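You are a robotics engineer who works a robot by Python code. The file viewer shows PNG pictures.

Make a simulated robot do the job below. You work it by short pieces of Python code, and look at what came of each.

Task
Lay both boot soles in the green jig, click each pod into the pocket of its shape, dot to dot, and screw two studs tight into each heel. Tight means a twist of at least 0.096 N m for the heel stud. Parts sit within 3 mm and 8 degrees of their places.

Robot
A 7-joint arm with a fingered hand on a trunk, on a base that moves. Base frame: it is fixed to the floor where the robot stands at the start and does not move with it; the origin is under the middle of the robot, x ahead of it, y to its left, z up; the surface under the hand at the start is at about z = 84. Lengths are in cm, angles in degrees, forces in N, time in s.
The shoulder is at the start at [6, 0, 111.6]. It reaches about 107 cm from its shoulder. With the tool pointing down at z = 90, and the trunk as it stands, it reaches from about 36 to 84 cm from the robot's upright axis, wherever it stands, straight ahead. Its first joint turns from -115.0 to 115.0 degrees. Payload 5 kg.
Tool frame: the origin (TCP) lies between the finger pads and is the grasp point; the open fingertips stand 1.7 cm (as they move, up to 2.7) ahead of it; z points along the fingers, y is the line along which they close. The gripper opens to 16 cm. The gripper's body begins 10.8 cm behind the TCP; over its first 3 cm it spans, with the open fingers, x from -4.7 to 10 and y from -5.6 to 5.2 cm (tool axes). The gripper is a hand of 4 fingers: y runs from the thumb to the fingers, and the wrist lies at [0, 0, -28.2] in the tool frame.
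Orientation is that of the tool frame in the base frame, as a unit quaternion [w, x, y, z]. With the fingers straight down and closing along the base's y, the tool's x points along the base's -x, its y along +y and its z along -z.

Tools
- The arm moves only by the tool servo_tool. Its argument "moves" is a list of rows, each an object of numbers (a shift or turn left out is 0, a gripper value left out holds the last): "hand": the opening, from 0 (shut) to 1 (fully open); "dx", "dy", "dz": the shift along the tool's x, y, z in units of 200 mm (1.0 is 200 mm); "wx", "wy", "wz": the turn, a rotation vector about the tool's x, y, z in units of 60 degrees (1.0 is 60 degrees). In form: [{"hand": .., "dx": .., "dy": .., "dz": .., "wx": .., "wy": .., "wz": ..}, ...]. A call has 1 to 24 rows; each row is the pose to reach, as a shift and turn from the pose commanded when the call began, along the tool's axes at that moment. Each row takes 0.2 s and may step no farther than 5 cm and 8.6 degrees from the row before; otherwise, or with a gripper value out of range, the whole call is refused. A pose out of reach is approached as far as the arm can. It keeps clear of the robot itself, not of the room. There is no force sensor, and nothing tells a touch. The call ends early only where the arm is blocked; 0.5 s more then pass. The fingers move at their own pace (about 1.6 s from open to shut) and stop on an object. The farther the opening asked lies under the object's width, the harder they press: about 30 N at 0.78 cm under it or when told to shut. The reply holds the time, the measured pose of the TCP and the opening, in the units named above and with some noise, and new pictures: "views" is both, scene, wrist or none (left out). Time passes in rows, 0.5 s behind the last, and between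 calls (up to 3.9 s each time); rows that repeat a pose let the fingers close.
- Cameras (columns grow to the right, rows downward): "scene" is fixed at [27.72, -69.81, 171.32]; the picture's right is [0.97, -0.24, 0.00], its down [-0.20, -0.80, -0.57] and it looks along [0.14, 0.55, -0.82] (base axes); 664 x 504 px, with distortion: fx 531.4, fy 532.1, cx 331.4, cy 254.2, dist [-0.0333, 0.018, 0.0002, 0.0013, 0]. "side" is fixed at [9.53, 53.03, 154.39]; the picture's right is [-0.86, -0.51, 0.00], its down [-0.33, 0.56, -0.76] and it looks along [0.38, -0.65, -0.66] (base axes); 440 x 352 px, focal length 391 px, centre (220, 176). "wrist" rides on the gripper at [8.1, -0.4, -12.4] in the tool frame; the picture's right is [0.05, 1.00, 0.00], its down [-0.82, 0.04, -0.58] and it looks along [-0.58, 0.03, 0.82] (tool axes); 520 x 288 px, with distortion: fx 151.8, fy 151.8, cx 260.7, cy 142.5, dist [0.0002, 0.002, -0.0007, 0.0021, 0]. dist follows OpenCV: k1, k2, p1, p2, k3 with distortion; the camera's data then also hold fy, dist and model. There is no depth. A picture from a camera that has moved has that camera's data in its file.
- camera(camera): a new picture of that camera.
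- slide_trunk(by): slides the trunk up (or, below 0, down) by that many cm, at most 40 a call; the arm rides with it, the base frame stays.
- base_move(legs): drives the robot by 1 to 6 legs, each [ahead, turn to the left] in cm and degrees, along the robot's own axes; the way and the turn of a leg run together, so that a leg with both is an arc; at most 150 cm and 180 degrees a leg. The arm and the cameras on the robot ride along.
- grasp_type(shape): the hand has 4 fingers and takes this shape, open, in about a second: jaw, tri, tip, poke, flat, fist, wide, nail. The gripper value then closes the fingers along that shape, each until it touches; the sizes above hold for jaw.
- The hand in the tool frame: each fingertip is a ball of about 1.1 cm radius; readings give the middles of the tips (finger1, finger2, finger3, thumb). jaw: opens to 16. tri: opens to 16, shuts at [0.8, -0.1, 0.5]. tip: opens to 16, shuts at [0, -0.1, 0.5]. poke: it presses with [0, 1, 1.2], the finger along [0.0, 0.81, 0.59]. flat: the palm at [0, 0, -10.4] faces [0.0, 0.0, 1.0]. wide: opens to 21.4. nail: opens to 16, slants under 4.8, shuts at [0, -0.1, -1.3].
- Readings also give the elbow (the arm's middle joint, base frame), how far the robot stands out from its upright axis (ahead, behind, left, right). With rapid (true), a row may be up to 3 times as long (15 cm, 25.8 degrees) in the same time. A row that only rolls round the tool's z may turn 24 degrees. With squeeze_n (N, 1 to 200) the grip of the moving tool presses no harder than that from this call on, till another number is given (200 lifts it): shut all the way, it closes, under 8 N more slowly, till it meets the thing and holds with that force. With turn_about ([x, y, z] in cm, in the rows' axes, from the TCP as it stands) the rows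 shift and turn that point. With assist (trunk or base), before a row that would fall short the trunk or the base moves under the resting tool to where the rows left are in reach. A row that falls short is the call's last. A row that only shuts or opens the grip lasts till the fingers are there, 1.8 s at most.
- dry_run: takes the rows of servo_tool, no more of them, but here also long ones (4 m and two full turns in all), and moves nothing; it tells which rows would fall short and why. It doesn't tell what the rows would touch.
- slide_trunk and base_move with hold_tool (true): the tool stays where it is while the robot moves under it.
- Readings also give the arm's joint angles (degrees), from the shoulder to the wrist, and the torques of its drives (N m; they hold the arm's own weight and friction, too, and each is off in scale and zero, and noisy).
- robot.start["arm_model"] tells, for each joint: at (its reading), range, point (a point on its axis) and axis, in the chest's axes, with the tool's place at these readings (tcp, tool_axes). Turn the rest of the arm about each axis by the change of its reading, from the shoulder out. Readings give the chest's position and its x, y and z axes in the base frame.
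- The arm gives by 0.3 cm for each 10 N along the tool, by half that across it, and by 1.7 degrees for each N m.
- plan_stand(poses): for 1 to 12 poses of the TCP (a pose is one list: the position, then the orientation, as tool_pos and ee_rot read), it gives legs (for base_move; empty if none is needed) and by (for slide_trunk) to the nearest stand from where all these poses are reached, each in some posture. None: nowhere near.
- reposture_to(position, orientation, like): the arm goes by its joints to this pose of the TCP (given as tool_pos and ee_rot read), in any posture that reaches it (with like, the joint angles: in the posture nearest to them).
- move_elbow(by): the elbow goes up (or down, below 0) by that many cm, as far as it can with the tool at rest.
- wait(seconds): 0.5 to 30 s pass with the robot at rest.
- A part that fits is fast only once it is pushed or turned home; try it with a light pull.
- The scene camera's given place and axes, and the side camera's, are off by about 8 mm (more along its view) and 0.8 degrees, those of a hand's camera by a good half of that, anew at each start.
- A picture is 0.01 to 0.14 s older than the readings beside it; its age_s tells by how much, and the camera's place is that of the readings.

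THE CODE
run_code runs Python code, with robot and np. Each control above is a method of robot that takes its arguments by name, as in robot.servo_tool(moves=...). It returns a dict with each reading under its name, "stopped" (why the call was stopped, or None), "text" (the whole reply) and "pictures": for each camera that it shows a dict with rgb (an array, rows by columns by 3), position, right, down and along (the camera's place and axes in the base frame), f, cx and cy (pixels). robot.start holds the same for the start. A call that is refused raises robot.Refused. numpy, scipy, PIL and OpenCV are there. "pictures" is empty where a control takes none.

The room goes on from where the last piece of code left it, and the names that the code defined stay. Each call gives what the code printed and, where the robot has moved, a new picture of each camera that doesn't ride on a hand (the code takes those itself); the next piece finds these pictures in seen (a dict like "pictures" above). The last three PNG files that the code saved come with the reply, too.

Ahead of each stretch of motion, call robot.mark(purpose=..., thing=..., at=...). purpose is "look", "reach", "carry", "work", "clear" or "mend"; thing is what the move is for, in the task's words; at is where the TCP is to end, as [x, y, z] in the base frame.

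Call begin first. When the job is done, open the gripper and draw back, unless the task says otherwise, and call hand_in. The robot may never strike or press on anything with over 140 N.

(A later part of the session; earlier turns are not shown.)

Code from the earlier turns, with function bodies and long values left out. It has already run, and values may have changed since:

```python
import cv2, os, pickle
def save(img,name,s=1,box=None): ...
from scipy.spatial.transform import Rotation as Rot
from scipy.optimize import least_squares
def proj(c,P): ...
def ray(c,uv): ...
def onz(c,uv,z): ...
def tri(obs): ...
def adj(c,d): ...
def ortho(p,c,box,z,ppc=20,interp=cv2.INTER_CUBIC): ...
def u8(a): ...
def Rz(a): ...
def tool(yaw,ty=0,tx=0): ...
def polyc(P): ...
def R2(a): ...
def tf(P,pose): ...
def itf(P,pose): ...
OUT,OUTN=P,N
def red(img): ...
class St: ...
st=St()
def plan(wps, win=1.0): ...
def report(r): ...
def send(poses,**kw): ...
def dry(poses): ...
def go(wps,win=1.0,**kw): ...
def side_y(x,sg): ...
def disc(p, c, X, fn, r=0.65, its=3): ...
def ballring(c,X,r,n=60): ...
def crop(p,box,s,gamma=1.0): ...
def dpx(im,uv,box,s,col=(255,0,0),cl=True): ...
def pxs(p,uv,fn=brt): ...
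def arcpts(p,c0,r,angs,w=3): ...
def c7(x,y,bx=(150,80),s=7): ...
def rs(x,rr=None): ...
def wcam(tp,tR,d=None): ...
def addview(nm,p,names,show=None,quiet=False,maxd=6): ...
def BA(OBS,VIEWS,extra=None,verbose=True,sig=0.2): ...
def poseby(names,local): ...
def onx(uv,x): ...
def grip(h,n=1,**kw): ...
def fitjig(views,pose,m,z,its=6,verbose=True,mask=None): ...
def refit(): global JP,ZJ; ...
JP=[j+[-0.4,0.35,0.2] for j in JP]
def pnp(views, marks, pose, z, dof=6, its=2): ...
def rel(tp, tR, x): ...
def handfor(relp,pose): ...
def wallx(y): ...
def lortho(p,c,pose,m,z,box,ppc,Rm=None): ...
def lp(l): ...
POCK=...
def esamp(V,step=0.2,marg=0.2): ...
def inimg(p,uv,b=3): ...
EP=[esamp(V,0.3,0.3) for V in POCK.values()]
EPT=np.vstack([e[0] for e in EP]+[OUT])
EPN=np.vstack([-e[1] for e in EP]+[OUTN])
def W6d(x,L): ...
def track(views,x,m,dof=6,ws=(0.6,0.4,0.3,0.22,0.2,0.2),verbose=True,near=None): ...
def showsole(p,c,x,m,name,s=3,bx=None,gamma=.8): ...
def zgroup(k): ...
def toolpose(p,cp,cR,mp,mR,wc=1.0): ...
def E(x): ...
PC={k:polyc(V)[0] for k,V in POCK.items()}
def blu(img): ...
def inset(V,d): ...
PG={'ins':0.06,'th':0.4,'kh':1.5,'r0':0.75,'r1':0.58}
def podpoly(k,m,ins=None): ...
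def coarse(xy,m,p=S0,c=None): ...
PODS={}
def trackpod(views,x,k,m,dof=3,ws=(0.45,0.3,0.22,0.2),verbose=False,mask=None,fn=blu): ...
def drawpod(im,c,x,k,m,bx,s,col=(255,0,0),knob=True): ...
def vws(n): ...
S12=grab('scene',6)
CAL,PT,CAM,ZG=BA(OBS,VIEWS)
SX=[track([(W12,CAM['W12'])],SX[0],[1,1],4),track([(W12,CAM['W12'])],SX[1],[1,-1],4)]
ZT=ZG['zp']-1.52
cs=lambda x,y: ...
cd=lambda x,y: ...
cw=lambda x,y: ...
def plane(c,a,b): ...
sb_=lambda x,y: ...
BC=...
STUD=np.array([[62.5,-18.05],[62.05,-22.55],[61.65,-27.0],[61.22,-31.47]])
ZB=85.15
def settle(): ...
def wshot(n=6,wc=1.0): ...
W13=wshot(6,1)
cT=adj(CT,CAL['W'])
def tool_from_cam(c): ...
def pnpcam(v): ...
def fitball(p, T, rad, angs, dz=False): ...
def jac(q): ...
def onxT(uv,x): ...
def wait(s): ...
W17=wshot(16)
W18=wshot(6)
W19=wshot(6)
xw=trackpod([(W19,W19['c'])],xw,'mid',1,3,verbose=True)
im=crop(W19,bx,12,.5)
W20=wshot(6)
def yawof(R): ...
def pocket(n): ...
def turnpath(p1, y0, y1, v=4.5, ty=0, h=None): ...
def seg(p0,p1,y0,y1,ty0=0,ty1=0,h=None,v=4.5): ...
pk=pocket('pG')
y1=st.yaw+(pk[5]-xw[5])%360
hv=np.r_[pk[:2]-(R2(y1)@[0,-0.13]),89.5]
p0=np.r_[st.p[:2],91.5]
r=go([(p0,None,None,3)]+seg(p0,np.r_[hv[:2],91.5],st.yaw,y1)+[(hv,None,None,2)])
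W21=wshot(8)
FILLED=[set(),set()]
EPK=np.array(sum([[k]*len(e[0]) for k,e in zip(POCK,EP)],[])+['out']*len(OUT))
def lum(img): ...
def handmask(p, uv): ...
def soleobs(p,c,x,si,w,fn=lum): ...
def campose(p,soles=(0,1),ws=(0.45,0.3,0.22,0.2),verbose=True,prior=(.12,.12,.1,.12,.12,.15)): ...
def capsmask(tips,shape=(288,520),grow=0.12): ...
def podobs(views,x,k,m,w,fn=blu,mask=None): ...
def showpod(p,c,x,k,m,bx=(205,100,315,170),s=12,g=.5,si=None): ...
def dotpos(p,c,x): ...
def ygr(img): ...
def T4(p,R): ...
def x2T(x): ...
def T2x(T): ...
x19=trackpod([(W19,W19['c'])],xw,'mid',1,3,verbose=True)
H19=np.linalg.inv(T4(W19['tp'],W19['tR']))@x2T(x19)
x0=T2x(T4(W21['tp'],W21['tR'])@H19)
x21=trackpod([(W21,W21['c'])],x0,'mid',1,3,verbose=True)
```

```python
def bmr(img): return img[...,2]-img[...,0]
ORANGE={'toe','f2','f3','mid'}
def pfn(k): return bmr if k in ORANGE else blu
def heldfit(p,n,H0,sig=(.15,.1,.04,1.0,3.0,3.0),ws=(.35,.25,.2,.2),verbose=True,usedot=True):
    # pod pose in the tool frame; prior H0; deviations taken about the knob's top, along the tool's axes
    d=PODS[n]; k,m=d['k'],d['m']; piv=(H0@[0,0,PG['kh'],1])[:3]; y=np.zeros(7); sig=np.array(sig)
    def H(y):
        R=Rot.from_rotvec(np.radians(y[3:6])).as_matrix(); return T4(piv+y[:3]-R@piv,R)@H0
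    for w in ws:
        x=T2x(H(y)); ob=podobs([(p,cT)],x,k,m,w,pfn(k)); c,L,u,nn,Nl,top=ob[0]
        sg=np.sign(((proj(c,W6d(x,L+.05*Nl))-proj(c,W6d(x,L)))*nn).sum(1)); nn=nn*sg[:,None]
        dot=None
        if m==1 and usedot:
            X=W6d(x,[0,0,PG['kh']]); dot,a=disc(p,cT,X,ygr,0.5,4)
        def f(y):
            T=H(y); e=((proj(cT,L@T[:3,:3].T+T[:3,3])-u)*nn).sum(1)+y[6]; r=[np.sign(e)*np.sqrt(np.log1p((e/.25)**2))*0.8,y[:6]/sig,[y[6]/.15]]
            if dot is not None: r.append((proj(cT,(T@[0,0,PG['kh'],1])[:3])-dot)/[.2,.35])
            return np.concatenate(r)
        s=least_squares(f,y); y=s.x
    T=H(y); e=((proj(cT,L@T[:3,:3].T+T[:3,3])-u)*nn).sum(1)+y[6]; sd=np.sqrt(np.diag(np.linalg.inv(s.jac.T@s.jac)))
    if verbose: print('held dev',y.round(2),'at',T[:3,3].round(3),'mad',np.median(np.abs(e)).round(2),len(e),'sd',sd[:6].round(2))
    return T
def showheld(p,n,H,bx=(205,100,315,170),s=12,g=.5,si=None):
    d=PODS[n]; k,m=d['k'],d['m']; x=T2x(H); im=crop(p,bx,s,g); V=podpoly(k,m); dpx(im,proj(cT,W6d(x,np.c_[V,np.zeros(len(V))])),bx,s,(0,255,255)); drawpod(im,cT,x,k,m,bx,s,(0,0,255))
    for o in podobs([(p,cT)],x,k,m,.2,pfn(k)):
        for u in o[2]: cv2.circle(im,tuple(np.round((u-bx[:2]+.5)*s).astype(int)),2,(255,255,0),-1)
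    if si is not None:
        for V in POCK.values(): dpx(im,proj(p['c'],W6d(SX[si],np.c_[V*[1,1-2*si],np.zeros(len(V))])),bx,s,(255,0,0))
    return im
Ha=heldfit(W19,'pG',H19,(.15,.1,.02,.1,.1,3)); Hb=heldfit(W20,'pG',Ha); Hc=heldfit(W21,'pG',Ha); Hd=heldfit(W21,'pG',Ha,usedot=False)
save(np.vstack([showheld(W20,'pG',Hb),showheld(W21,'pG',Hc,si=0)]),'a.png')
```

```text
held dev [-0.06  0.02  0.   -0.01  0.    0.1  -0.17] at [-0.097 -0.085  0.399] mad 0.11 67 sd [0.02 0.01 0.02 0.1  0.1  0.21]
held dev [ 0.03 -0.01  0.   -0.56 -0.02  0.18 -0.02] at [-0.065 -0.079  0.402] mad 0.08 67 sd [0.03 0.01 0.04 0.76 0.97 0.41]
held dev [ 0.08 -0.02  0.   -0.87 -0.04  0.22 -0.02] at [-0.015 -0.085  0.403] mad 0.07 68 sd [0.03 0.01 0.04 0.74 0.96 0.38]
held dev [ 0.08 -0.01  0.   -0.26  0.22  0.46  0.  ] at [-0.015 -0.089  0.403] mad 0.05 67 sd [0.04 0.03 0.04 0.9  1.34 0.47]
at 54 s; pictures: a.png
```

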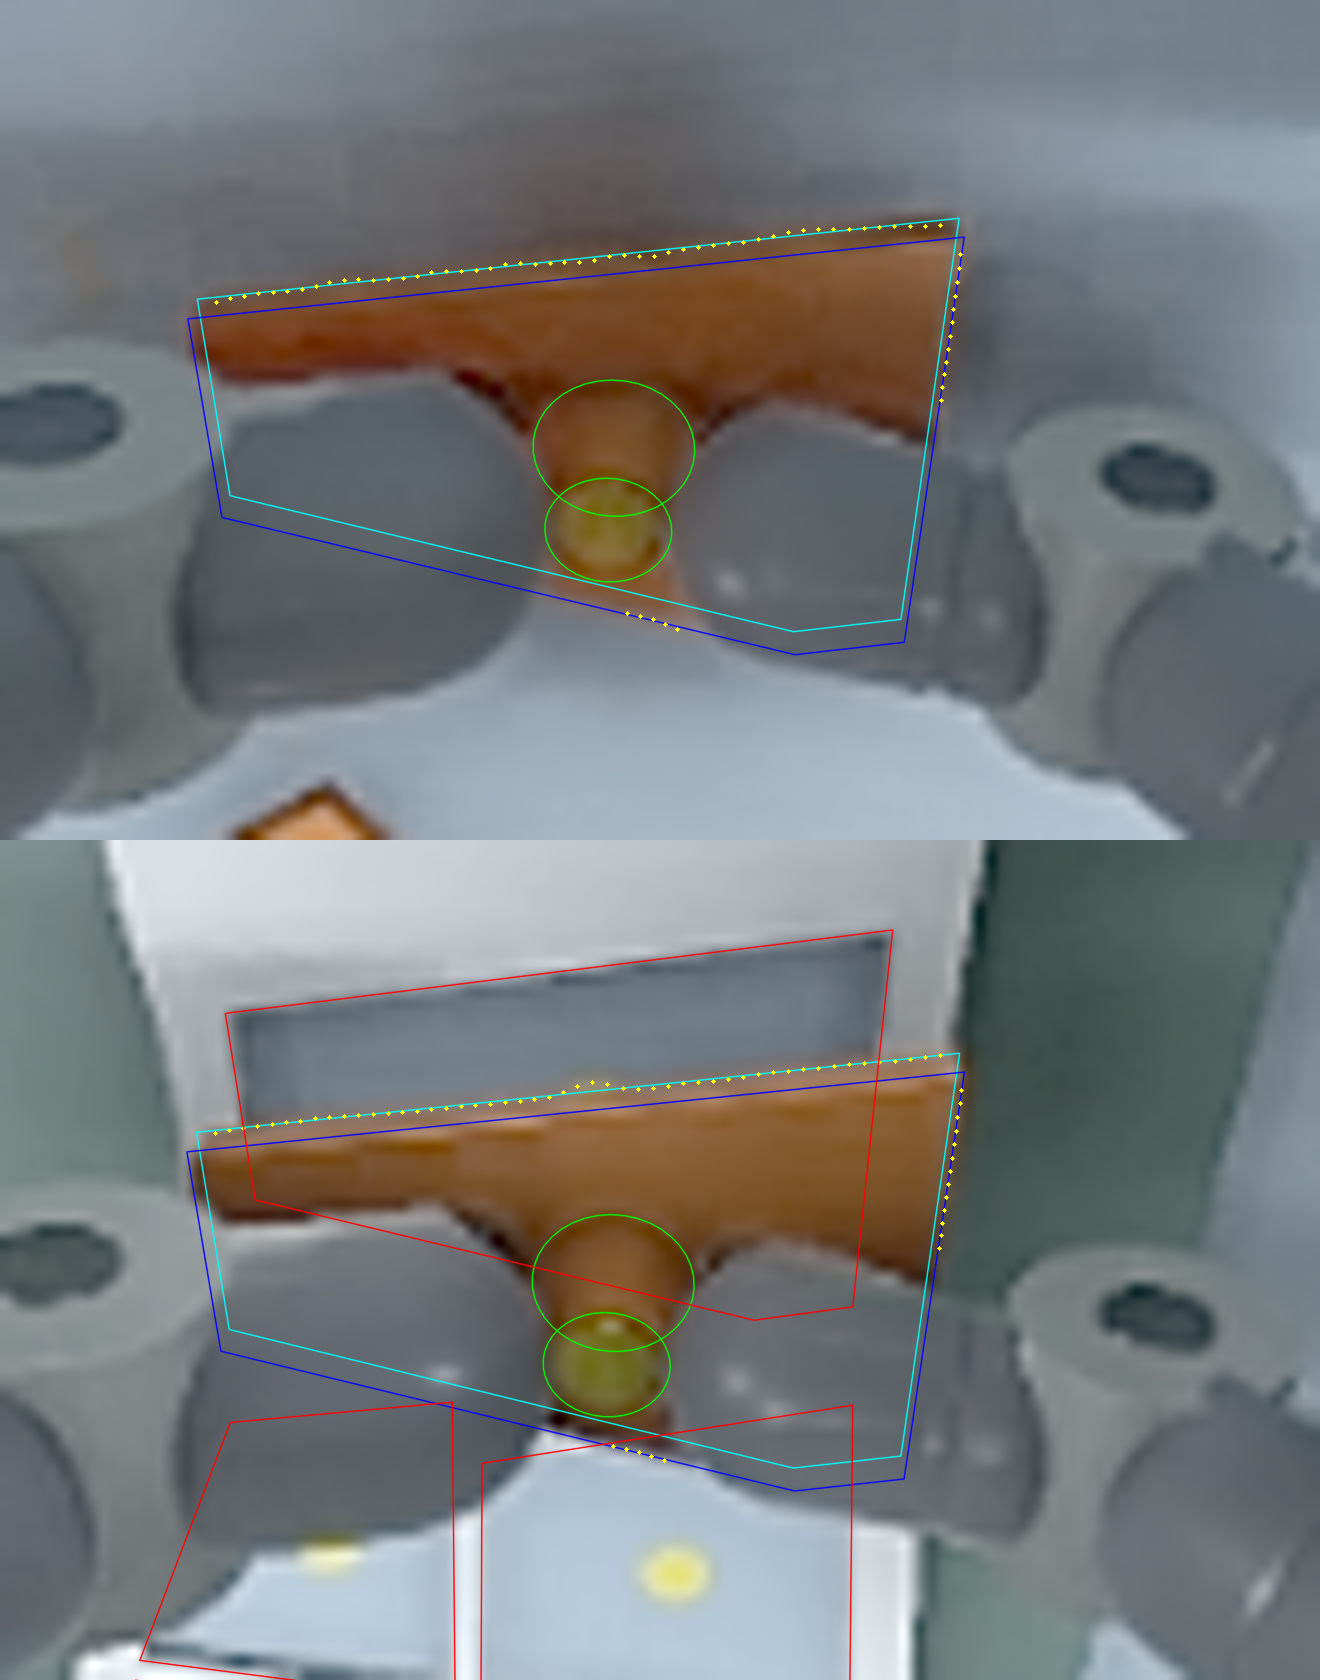

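```python
def misfit(p,H,n):
    X=T4(p['tp'],p['tR'])@H; pk=pocket(n); yaw=np.degrees(np.arctan2(X[1,0]-X[0,1],X[0,0]+X[1,1]))
    e=np.r_[pk[:3]-X[:3,3],(pk[5]-yaw+180)%360-180]; tilt=np.degrees(X[:2,2])
    print('to go',e.round(3),'tilt',tilt.round(1)); return e,X
def nudge(e,X,dz):
    # commanded pose that moves the pod by e (xy, yaw) and dz
    R=Rz(e[3]); piv=st.p+st.R@(np.linalg.inv(st.lastT)@X)[:3,3]
    st.yaw+=e[3]; return piv+R@(st.p-piv)+[e[0],e[1],dz],R@st.R
Hh=Hc.copy(); Hh[:3,3]=[-0.025,-0.095,0.40]
e,X=misfit(W21,Hh,'pG'); st.lastT=T4(W21['tp'],W21['tR'])
p1,R1=nudge(e,X,e[2]+0.37+0.25)
r=go([(p1+[0,0,1.0],R1,None,1.2),(p1,None,None,0.7)]); print(r['joint torques'])
W22=wshot(8); W22['hm']=capsmask(r['fingertips']); campose(W22,(0,))
H=heldfit(W22,'pG',Hh); e,X=misfit(W22,H,'pG'); misfit(W22,Hh,'pG'); save(showheld(W22,'pG',H,si=0),'a.png')
```

```text
to go [ 0.15  -0.28  -3.124  0.638] tilt [ 0.2 -0.7]
t 55.2 cmd [ 36.94 -13.96  87.  ] err [-0.11  0.1   0.12] [-0.11  0.12 -0.11] w 0.93 q [  32.   13.    8.  140.  -12.   31. -116.] stopped None
[-0.19, -14.78, 0.01, -6.65, 0.02, 0.0, 0.13]
cam [ 0.042 -0.13  -0.101  0.024  0.062 -0.008  0.014] n 399 mad 0.13 tcp [ 36.765 -13.812  87.011] -cmd [-0.18  0.15  0.02]
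held dev [ 0.01  0.01  0.01 -0.17 -0.69  0.14 -0.07] at [-0.036 -0.083  0.409] mad 0.08 67 sd [0.03 0.01 0.04 0.76 0.99 0.39]
to go [-0.01   0.082 -0.609 -0.109] tilt [-0.8 -0.7]
to go [ 0.002  0.094 -0.617 -0.247] tilt [-0.1 -0.6]
at 55 s; pictures: scene, side, a.png
```

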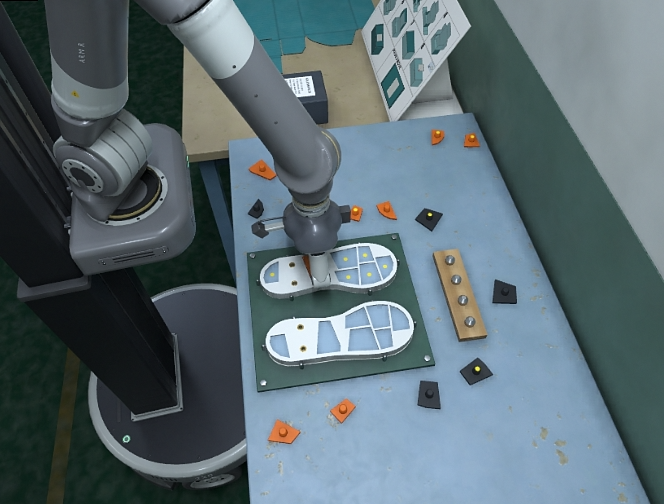

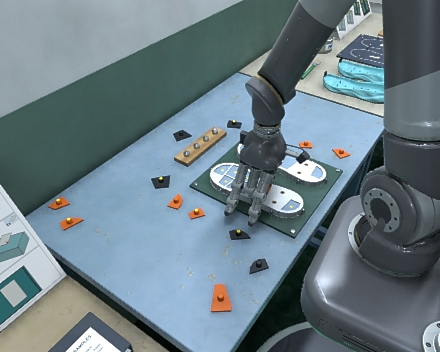

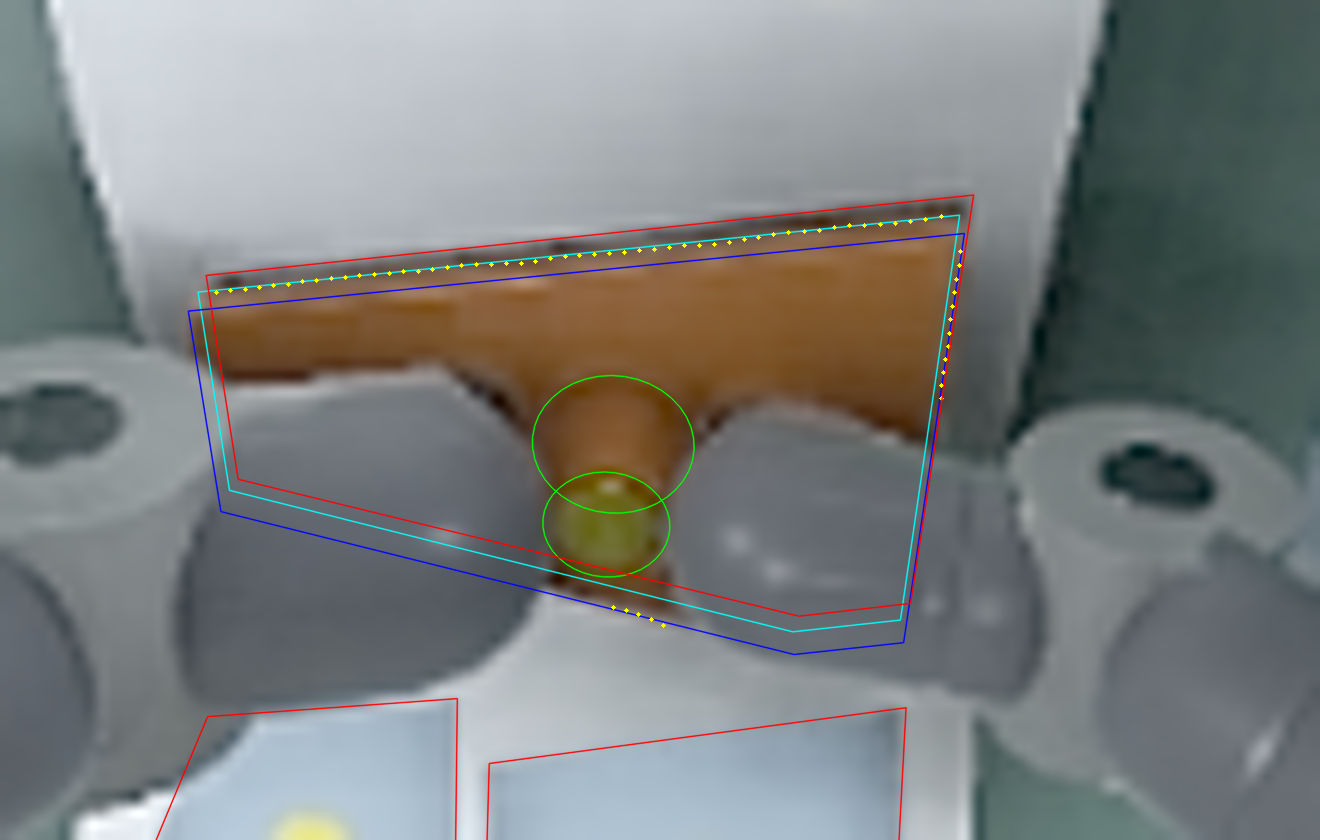

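```python
st.lastT=T4(W22['tp'],W22['tR']); e[:2]=[-0.004,0.08]; e[3]=-0.15
p1,R1=nudge(e,X,-0.05)
r=send([(p1,R1,st.h),(p1+[0,0,-0.3],R1,st.h),(p1+[0,0,-0.68],R1,st.h)]); print(r['joint torques'],r['fingertips'])
W23=wshot(8); W23['hm']=capsmask(r['fingertips']); campose(W23,(0,))
H=heldfit(W23,'pG',Hh); e,X=misfit(W23,H,'pG'); save(np.vstack([showheld(W23,'pG',H,si=0),crop(W23,(205,100,315,170),12,.5)]),'a.png')
```

```text
t 56.1 cmd [ 36.94 -13.88  86.27] err [-0.08  0.07  0.22] [-0.23  0.01  0.16] w 1.0 q [  32.   14.    8.  140.  -12.   30. -115.] stopped None
[-0.3, -11.58, -0.37, -5.53, -0.07, 0.02, 0.12] [[3.03, 10.01, 0.22], [-0.07, 1.4, -1.32], [-3.0, 10.58, 0.09], [-0.02, -1.78, -1.53]]
cam [ 0.021  0.002 -0.022  0.047  0.009  0.041  0.02 ] n 402 mad 0.15 tcp [ 36.781 -13.719  86.439] -cmd [-0.16  0.17  0.17]
held dev [-0.14  0.02  0.01 -0.57  0.37 -0.1  -0.17] at [-0.153 -0.056  0.408] mad 0.05 66 sd [0.03 0.01 0.04 0.76 1.04 0.41]
to go [-0.145 -0.032 -0.037 -0.312] tilt [ 0.2 -1.1]
at 56 s; pictures: scene, side, a.png
```

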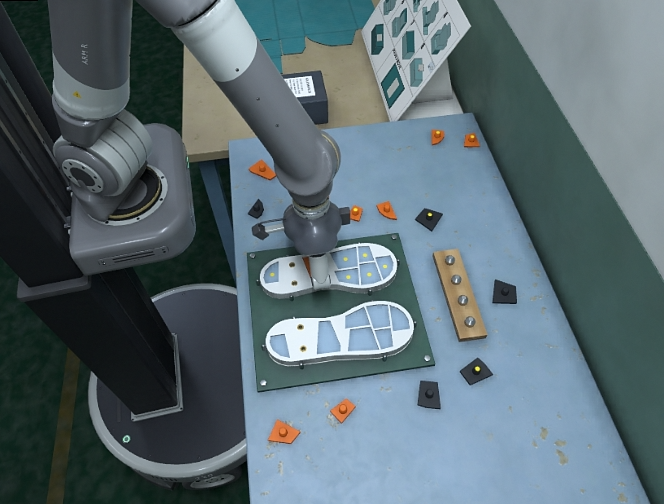

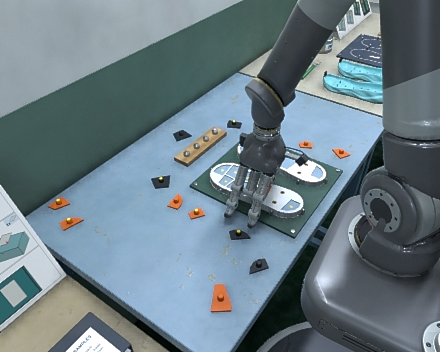

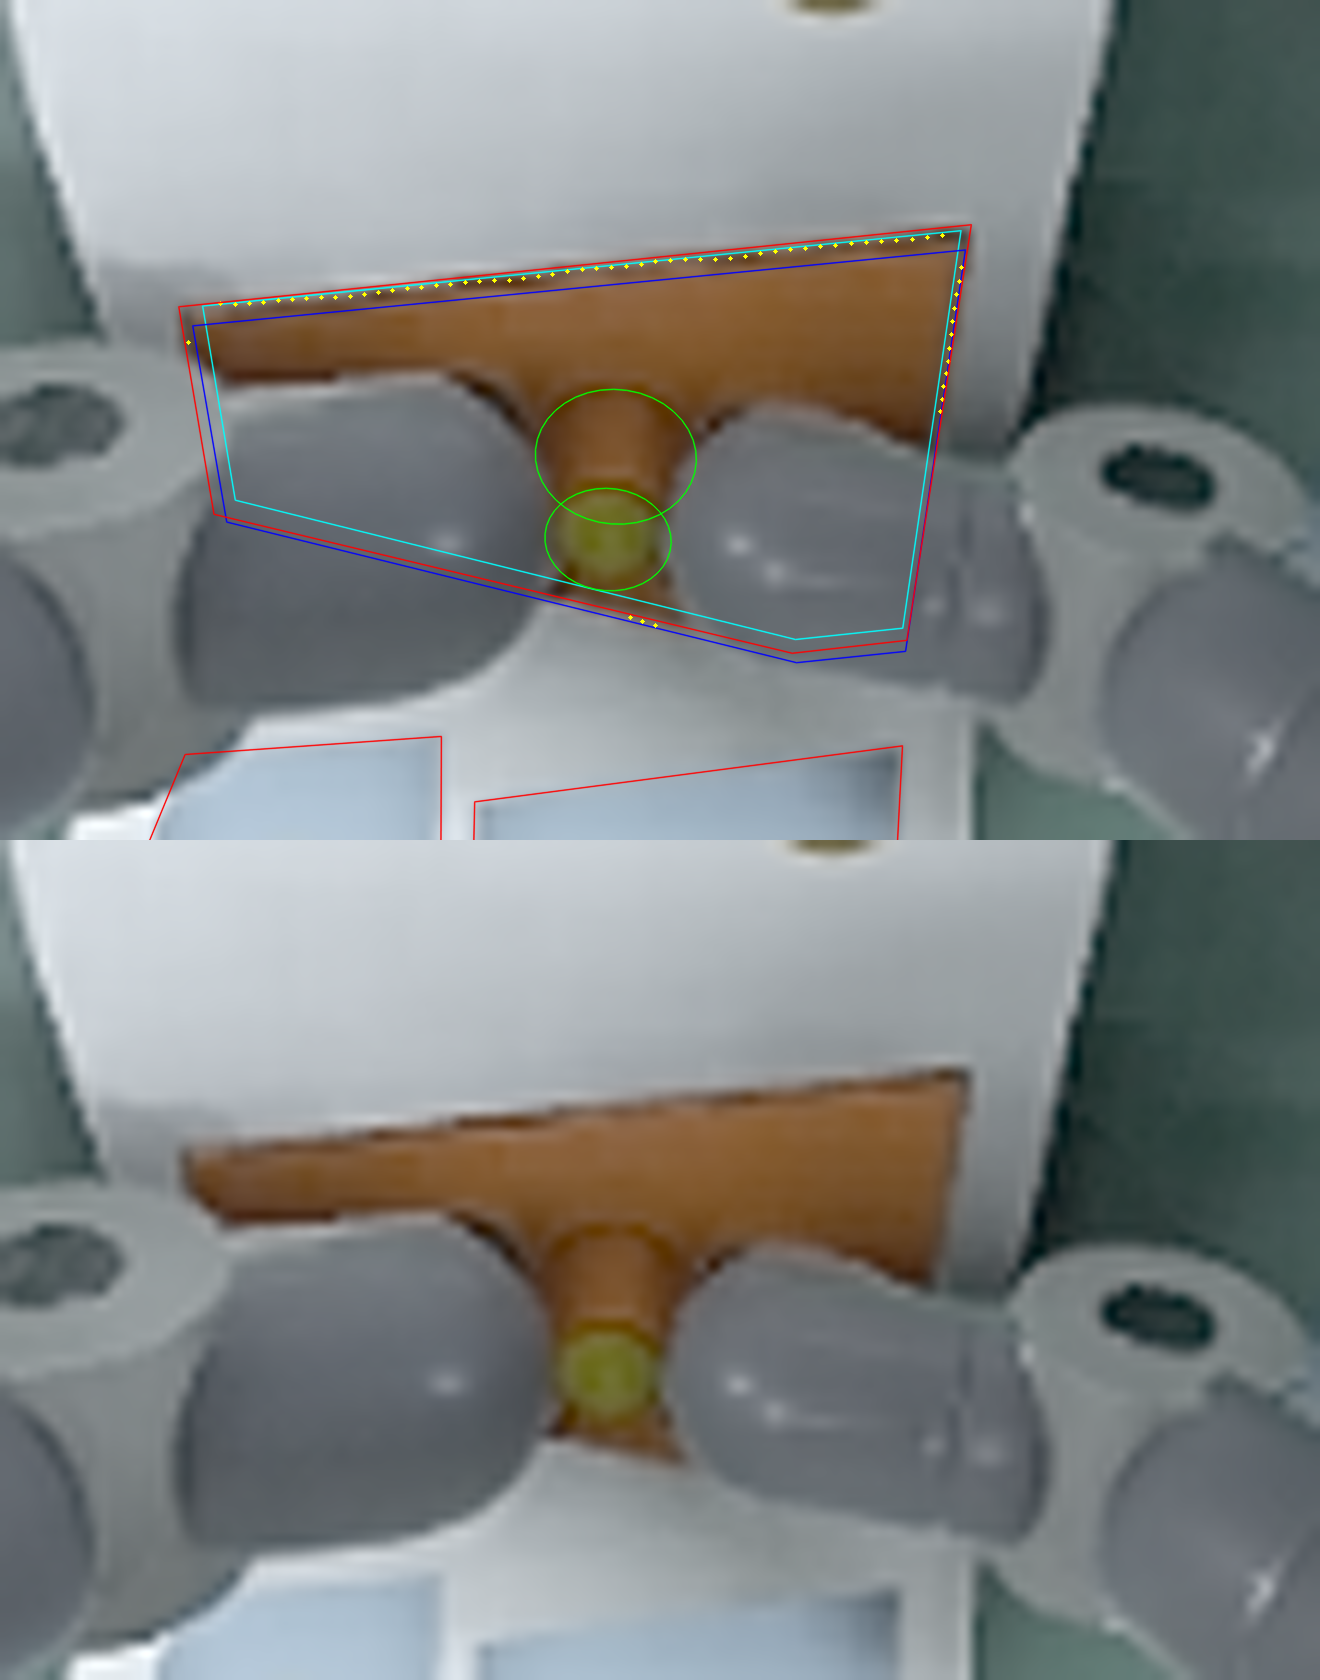

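```python
def seatz(p,n,verbose=True):
    # height of a pod that is taken to lie centred in its pocket, from the far edges and the dot
    d=PODS[n]; x=pocket(n); out={}
    if d['m']==1:
        X=W6d(x,[0,0,PG['kh']+.05]); uv,a=disc(p,p['c'],X,ygr,0.5,5); v=ray(p['c'],uv); C=p['c']['C']; t=(X[:2]-C[:2])@v[:2]/(v[:2]@v[:2]); P=C+t*v; out['dot']=round(P[2]-PG['kh']-x[2],3); out['side']=round(float(np.linalg.norm(P[:2]-X[:2])),3)
    if verbose: print('seat',out)
    return out
seatz(W23,'pG')
robot.mark(purpose='work',thing='dotted orange midfoot pod',at=list(st.p+[0,0,-0.6]))
r=send([(st.p+[0,0,-0.3],st.R,st.h),(st.p+[0,0,-0.6],st.R,st.h)]); print(r['joint torques'],r['fingertips'])
W24=wshot(8); W24['hm']=capsmask(r['fingertips']); campose(W24,(0,),prior=(.2,.2,.3,.2,.2,.2)); seatz(W24,'pG')
save(np.vstack([crop(W23,(205,100,315,170),12,.5),crop(W24,(205,100,315,170),12,.5)]),'a.png')
```

```text
seat {'dot': np.float64(0.129), 'side': 0.001}
t 56.7 cmd [ 36.94 -13.88  85.67] err [-0.19  0.11  0.7 ] [-0.23  0.01  0.16] w 1.27 q [  32.   14.    8.  140.  -12.   30. -114.] stopped None
[0.46, -7.77, -0.95, -3.73, -0.14, -0.45, 0.14] [[3.03, 10.01, 0.22], [0.1, 1.45, -1.38], [-3.0, 10.58, 0.09], [0.0, -1.7, -1.57]]
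cam [ 0.086 -0.076 -0.127 -0.031  0.059  0.047  0.01 ] n 406 mad 0.12 tcp [ 36.775 -13.766  86.333] -cmd [-0.16  0.12  0.67]
seat {'dot': np.float64(0.105), 'side': 0.018}
at 57 s; pictures: scene, side, a.png
```

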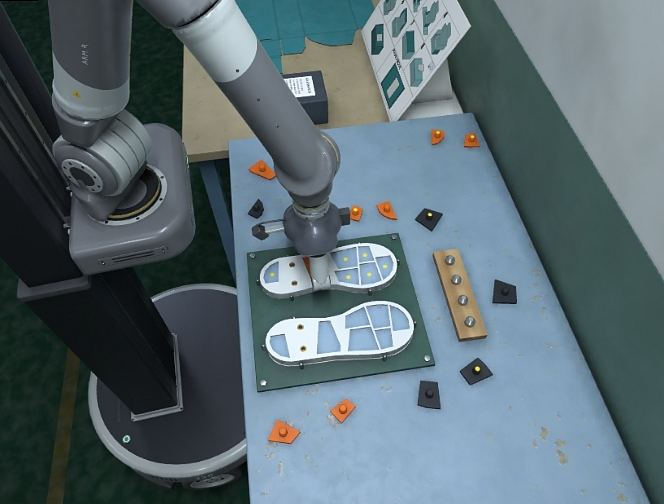

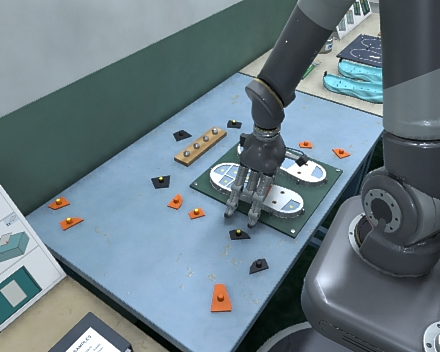

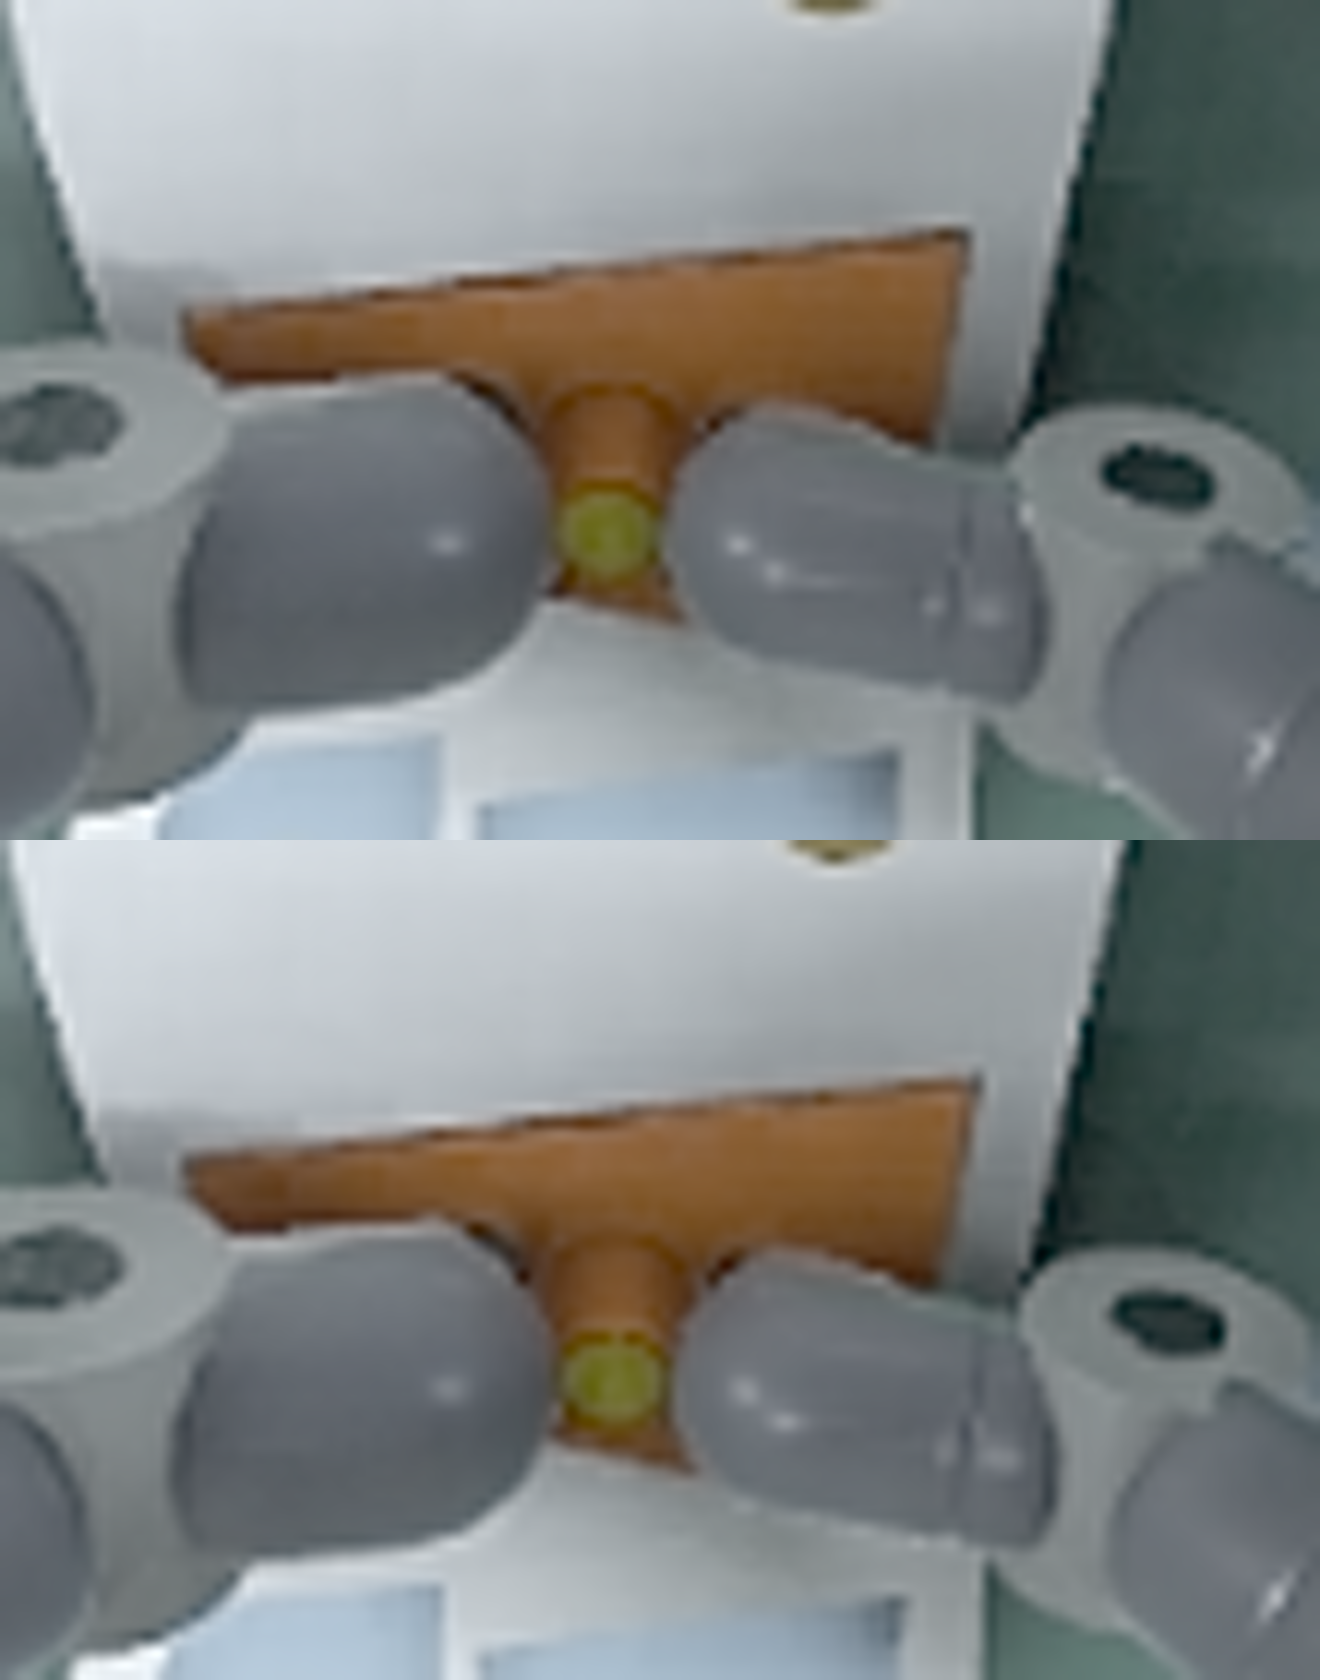

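```python
p1=np.r_[st.p[:2],86.78]
r=send([(st.p+(p1-st.p)*s,st.R,st.h) for s in(.4,.75,1)]); print(r['joint torques'],r['fingertips'])
W25=wshot(8); W25['hm']=capsmask(r['fingertips'])
xa=track([(W25,W25['c'])],SX[0],[1,1]); xb=track([(W25,W25['c'])],SX[1],[1,-1]); print(SX)
campose(W25,(0,),prior=(.4,.4,.4,1,1,1)); seatz(W25,'pG')
save(np.vstack([crop(W25,(205,100,315,170),12,.5),crop(W25,(150,0,370,140),6,.7)]),'a.png')
```

```text
t 57.8 cmd [ 36.94 -13.88  86.78] err [-0.17  0.1  -0.02] [-0.11  0.    0.16] w 0.89 q [  32.   13.    8.  140.  -12.   31. -115.] stopped None
[0.01, -14.17, 0.07, -7.5, 0.02, -0.02, 0.13] [[3.03, 10.01, 0.22], [0.04, 1.27, -1.15], [-3.0, 10.58, 0.09], [0.08, -1.82, -1.54]]
track [ 39.787 -14.919  86.457   0.661   0.424  -4.611] mad 0.13 418
track [ 38.764 -28.462  86.333   0.053  -0.017  -4.975] mad 0.16 256
[array([ 39.684, -14.761,  86.364,   0.   ,   0.   ,  -4.627]), array([ 38.565, -28.389,  86.35 ,   0.   ,   0.   ,  -4.881])]
cam [ 0.309 -0.261  0.043 -0.378 -0.55  -0.368 -0.02 ] n 401 mad 0.12 tcp [ 36.8   -13.703  86.555] -cmd [-0.14  0.18 -0.23]
seat {'dot': np.float64(0.078), 'side': 0.006}
at 58 s; pictures: scene, side, a.png
```

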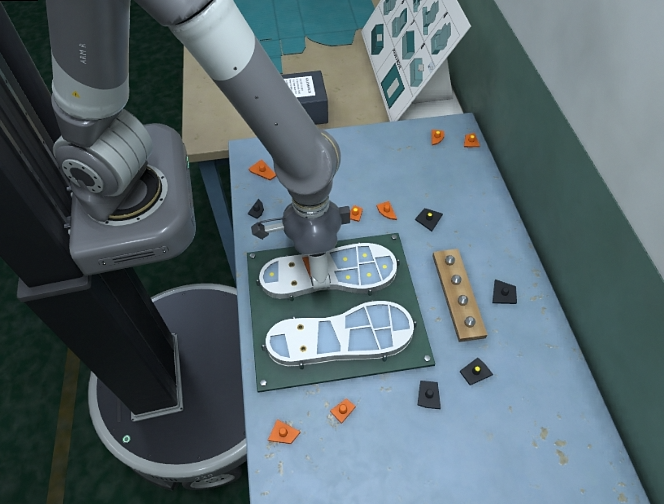

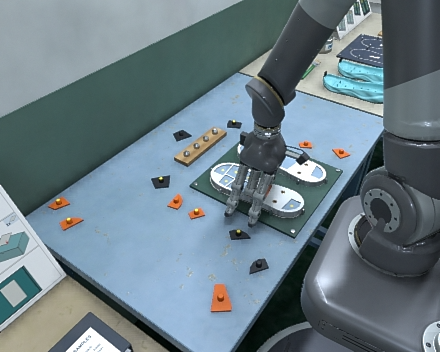

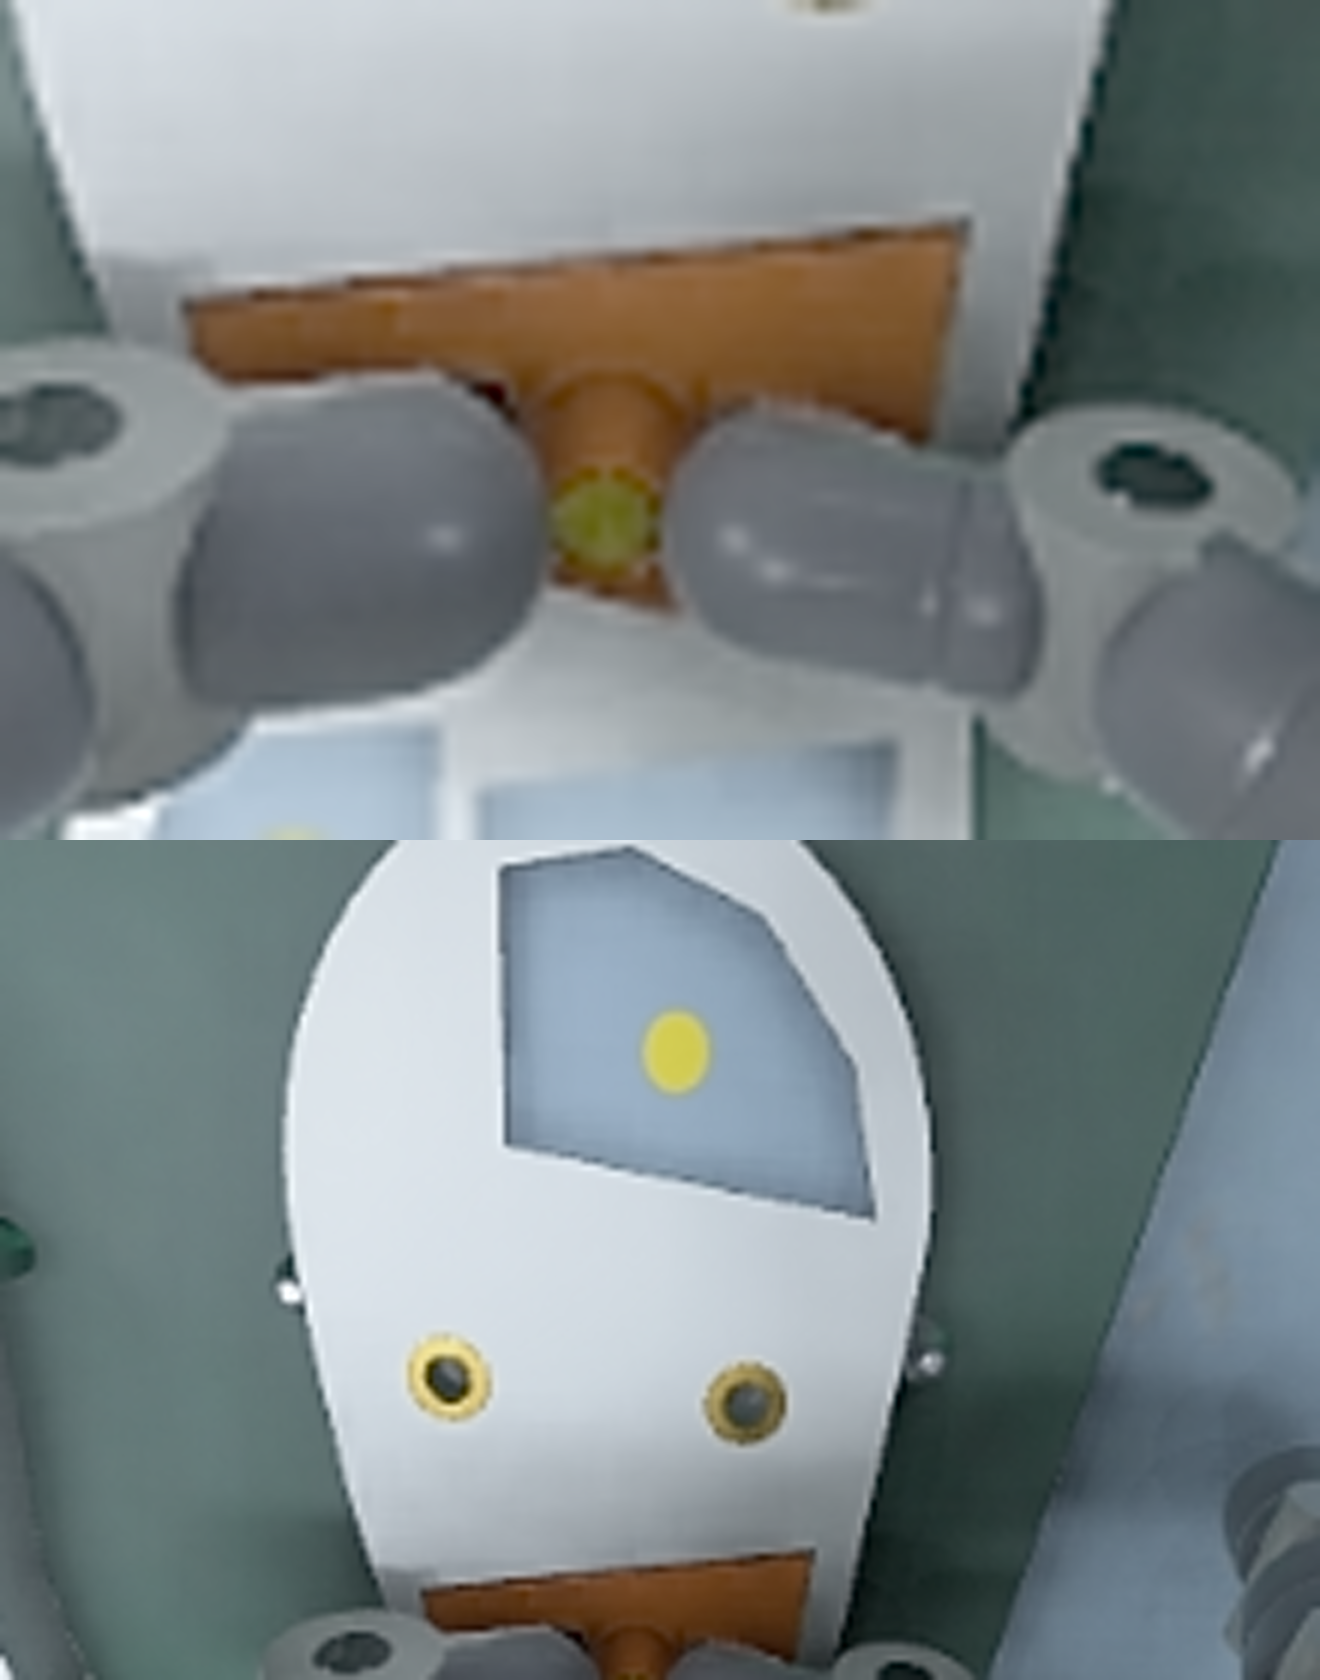

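```python
s17=lambda x,y:c7(x,y,(350,360),6); d17=lambda x,y:c7(x-720,y,(240,50),8)
for a,b in(((48,45),(1335,172)),((62,150),(1310,262))):
    X=tri([(CAM['S'],s17(*a)),(CAM['D'],d17(*b))]); print('box corner',W17['tR'].T@(X-W17['tp']))
from matplotlib.path import Path as MPath
def chain(a,b,ra,rb,n):
    return [(*(np.array(a)+(np.array(b)-np.array(a))*s),ra+(rb-ra)*s) for s in np.linspace(0,1,n)]
def handspheres():
    S=[];I=[]
    for o in(0.9,2.2):
        f=(0,.95+o/2,-1.22);fd=(0,3.4+o/2,-1.9);t=(0,-1.3-o/2,-1.45);td=(0,-3.75-o/2,-1.92)
        S+=chain(f,fd,1.05,1.05,4)+chain(t,td,1.25,1.25,4)+[(sx*.3,fd[1],fd[2],1.1) for sx in(-1,1)]+[(sx*.35,td[1],td[2],1.3) for sx in(-1,1)]
        S+=chain(fd,(0,6.6,-5.6),1.05,1.5,3)+chain(td,(0,-6.9,-5.6),1.25,1.8,3)
    for x in(-3,3):
        for tp,dp in(((12.3,-1.3),(10.25,-3)),((11.2,-.53),(9.6,-2.5)),((10,.22),(8.9,-2.2))):
            I+=chain((x,*tp),(x,*dp),1.1,1.25,3)+[(x,tp[0]+1.3,tp[1]+.2,.5)]
        S+=chain((x,7.4,-6),(x,3.8,-10.4),1.5,1.5,3)
    S+=[(0,0,-14,5.0),(-5.5,0,-13.5,1.3),(-5.5,0,-16,1.3),(8.4,0,-12.6,1.9),(0,0,-20,4.6),(0,0,-27,6.0)]
    return np.array(S),np.array(I)
HS,HI=handspheres()
def pdist(V,P):
    a=V;b=np.roll(V,-1,0);ab=b-a; t=np.clip(((P[:,None]-a)*ab).sum(-1)/(ab*ab).sum(-1),0,1); d=np.linalg.norm(P[:,None]-(a+t[...,None]*ab),axis=-1).min(1)
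    return np.where(MPath(V).contains_points(P),0,d)
def gap_prism(V,top,P,r): return (np.hypot(pdist(V,P[:,:2]),np.clip(P[:,2]-top,0,None))-r).min()
def gap_cyl(c,rad,top,P,r): return (np.hypot(np.clip(np.linalg.norm(P[:,:2]-c[:2],axis=1)-rad,0,None),np.clip(P[:,2]-top,0,None))-r).min()
def gap_knob(c,z0,P,r): return min(gap_cyl(c,.68,z0+1.1,P,r),gap_cyl(c,.55,z0+1.55,P,r))
JIGP=np.array([onz(CAM['S'],np.array(u),ZJ)[:2] for u in((247,252),(398,233),(435,363),(257,390))])
PINS=[tf(np.array([(-7.9,4.65),(6.6,5.45),(13.25,-0.3),(6.6,-5.95),(-8.2,-4.65),(-14.35,0)])*[1,m],JP[i]) for i,m in((0,1),(1,-1))]; PINS=np.vstack(PINS)
BLK=np.array([b[:2] for b in(BC[0],BC[1],BC[3],BC[2])])
WN=np.array([0.9967,-0.0808]); WD=WN@[wallx(0),0]
def gap_static(p,R,pick):
    g={}
    for nm,S in(('h',HS),('i',HI)):
        P=S[:,:3]@R.T+p; r=S[:,3]
        if nm=='i' and pick: P[:,2]=np.maximum(P[:,2],ZT+r)
        g['wall'+nm]=(WD-P[:,:2]@WN-r).min()
        # card: slanted sheet beyond y=25
        u=np.array([.5,0,.866]); nrm=np.array([-.866,0,.5]); q=P-[65,26.1,80.3]; s=q@u
        g['card'+nm]=(np.sqrt((q@nrm)**2+np.clip(26.1-s*.04-P[:,1],0,None)**2+np.clip(s-30,0,None)**2)-r).min()
        g['block'+nm]=min([gap_prism(BLK,ZB,P,r)]+[gap_cyl(c,.95,ZB+1.6,P,r) for c in STUD])
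        if pick or nm=='i':
            g['jig'+nm]=min([gap_prism(JIGP,ZJ+.25,P,r)+.3]+[gap_cyl(c,.35,ZJ+1.9,P,r) for c in PINS]+[gap_prism(tf(OUT[::4]*[1,1-2*i],SX[i][[0,1,5]]),SX[i][2],P,r) for i in(0,1)])
    return g
def gap_pod(n,placed,p,R,pick):
    d=PODS[n]; out=9
    for nm,S in(('h',HS),('i',HI)):
        P=S[:,:3]@R.T+p; r=S[:,3]
        if nm=='i' and pick: P[:,2]=np.maximum(P[:,2],ZT+r)
        if placed: x=pocket(n); out=min(out,gap_knob(x,x[2],P,r))
        else: x=d['x']; out=min(out,gap_knob(x,x[2],P,r),gap_prism(tf(podpoly(d['k'],d['m']),x[[0,1,5]]),x[2]+.35,P,r)+(0 if nm=='i' else 9))
    return out
TILT={n:0 for n in PODS}; TILT['pB']=13
print(tool(0,13)[:,2], JIGP,PINS)
im=u8(ortho(S12,CAM['S'],(20,56,-39,-5),ZJ+1.5,30))
for c in PINS: cv2.circle(im,(int((c[0]-20)*30),int((-5-c[1])*30)),10,(255,0,0),1)
save(im,'a.png')
```

```text
box corner [ -6.573  -0.522 -15.801]
box corner [ -6.17    0.348 -11.94 ]
Traceback (most recent call last):
  File "code58", line 5, in <module>
    from matplotlib.path import Path as MPath
ModuleNotFoundError: No module named 'matplotlib'
at 58 s; pictures: none, as the robot has not moved
```

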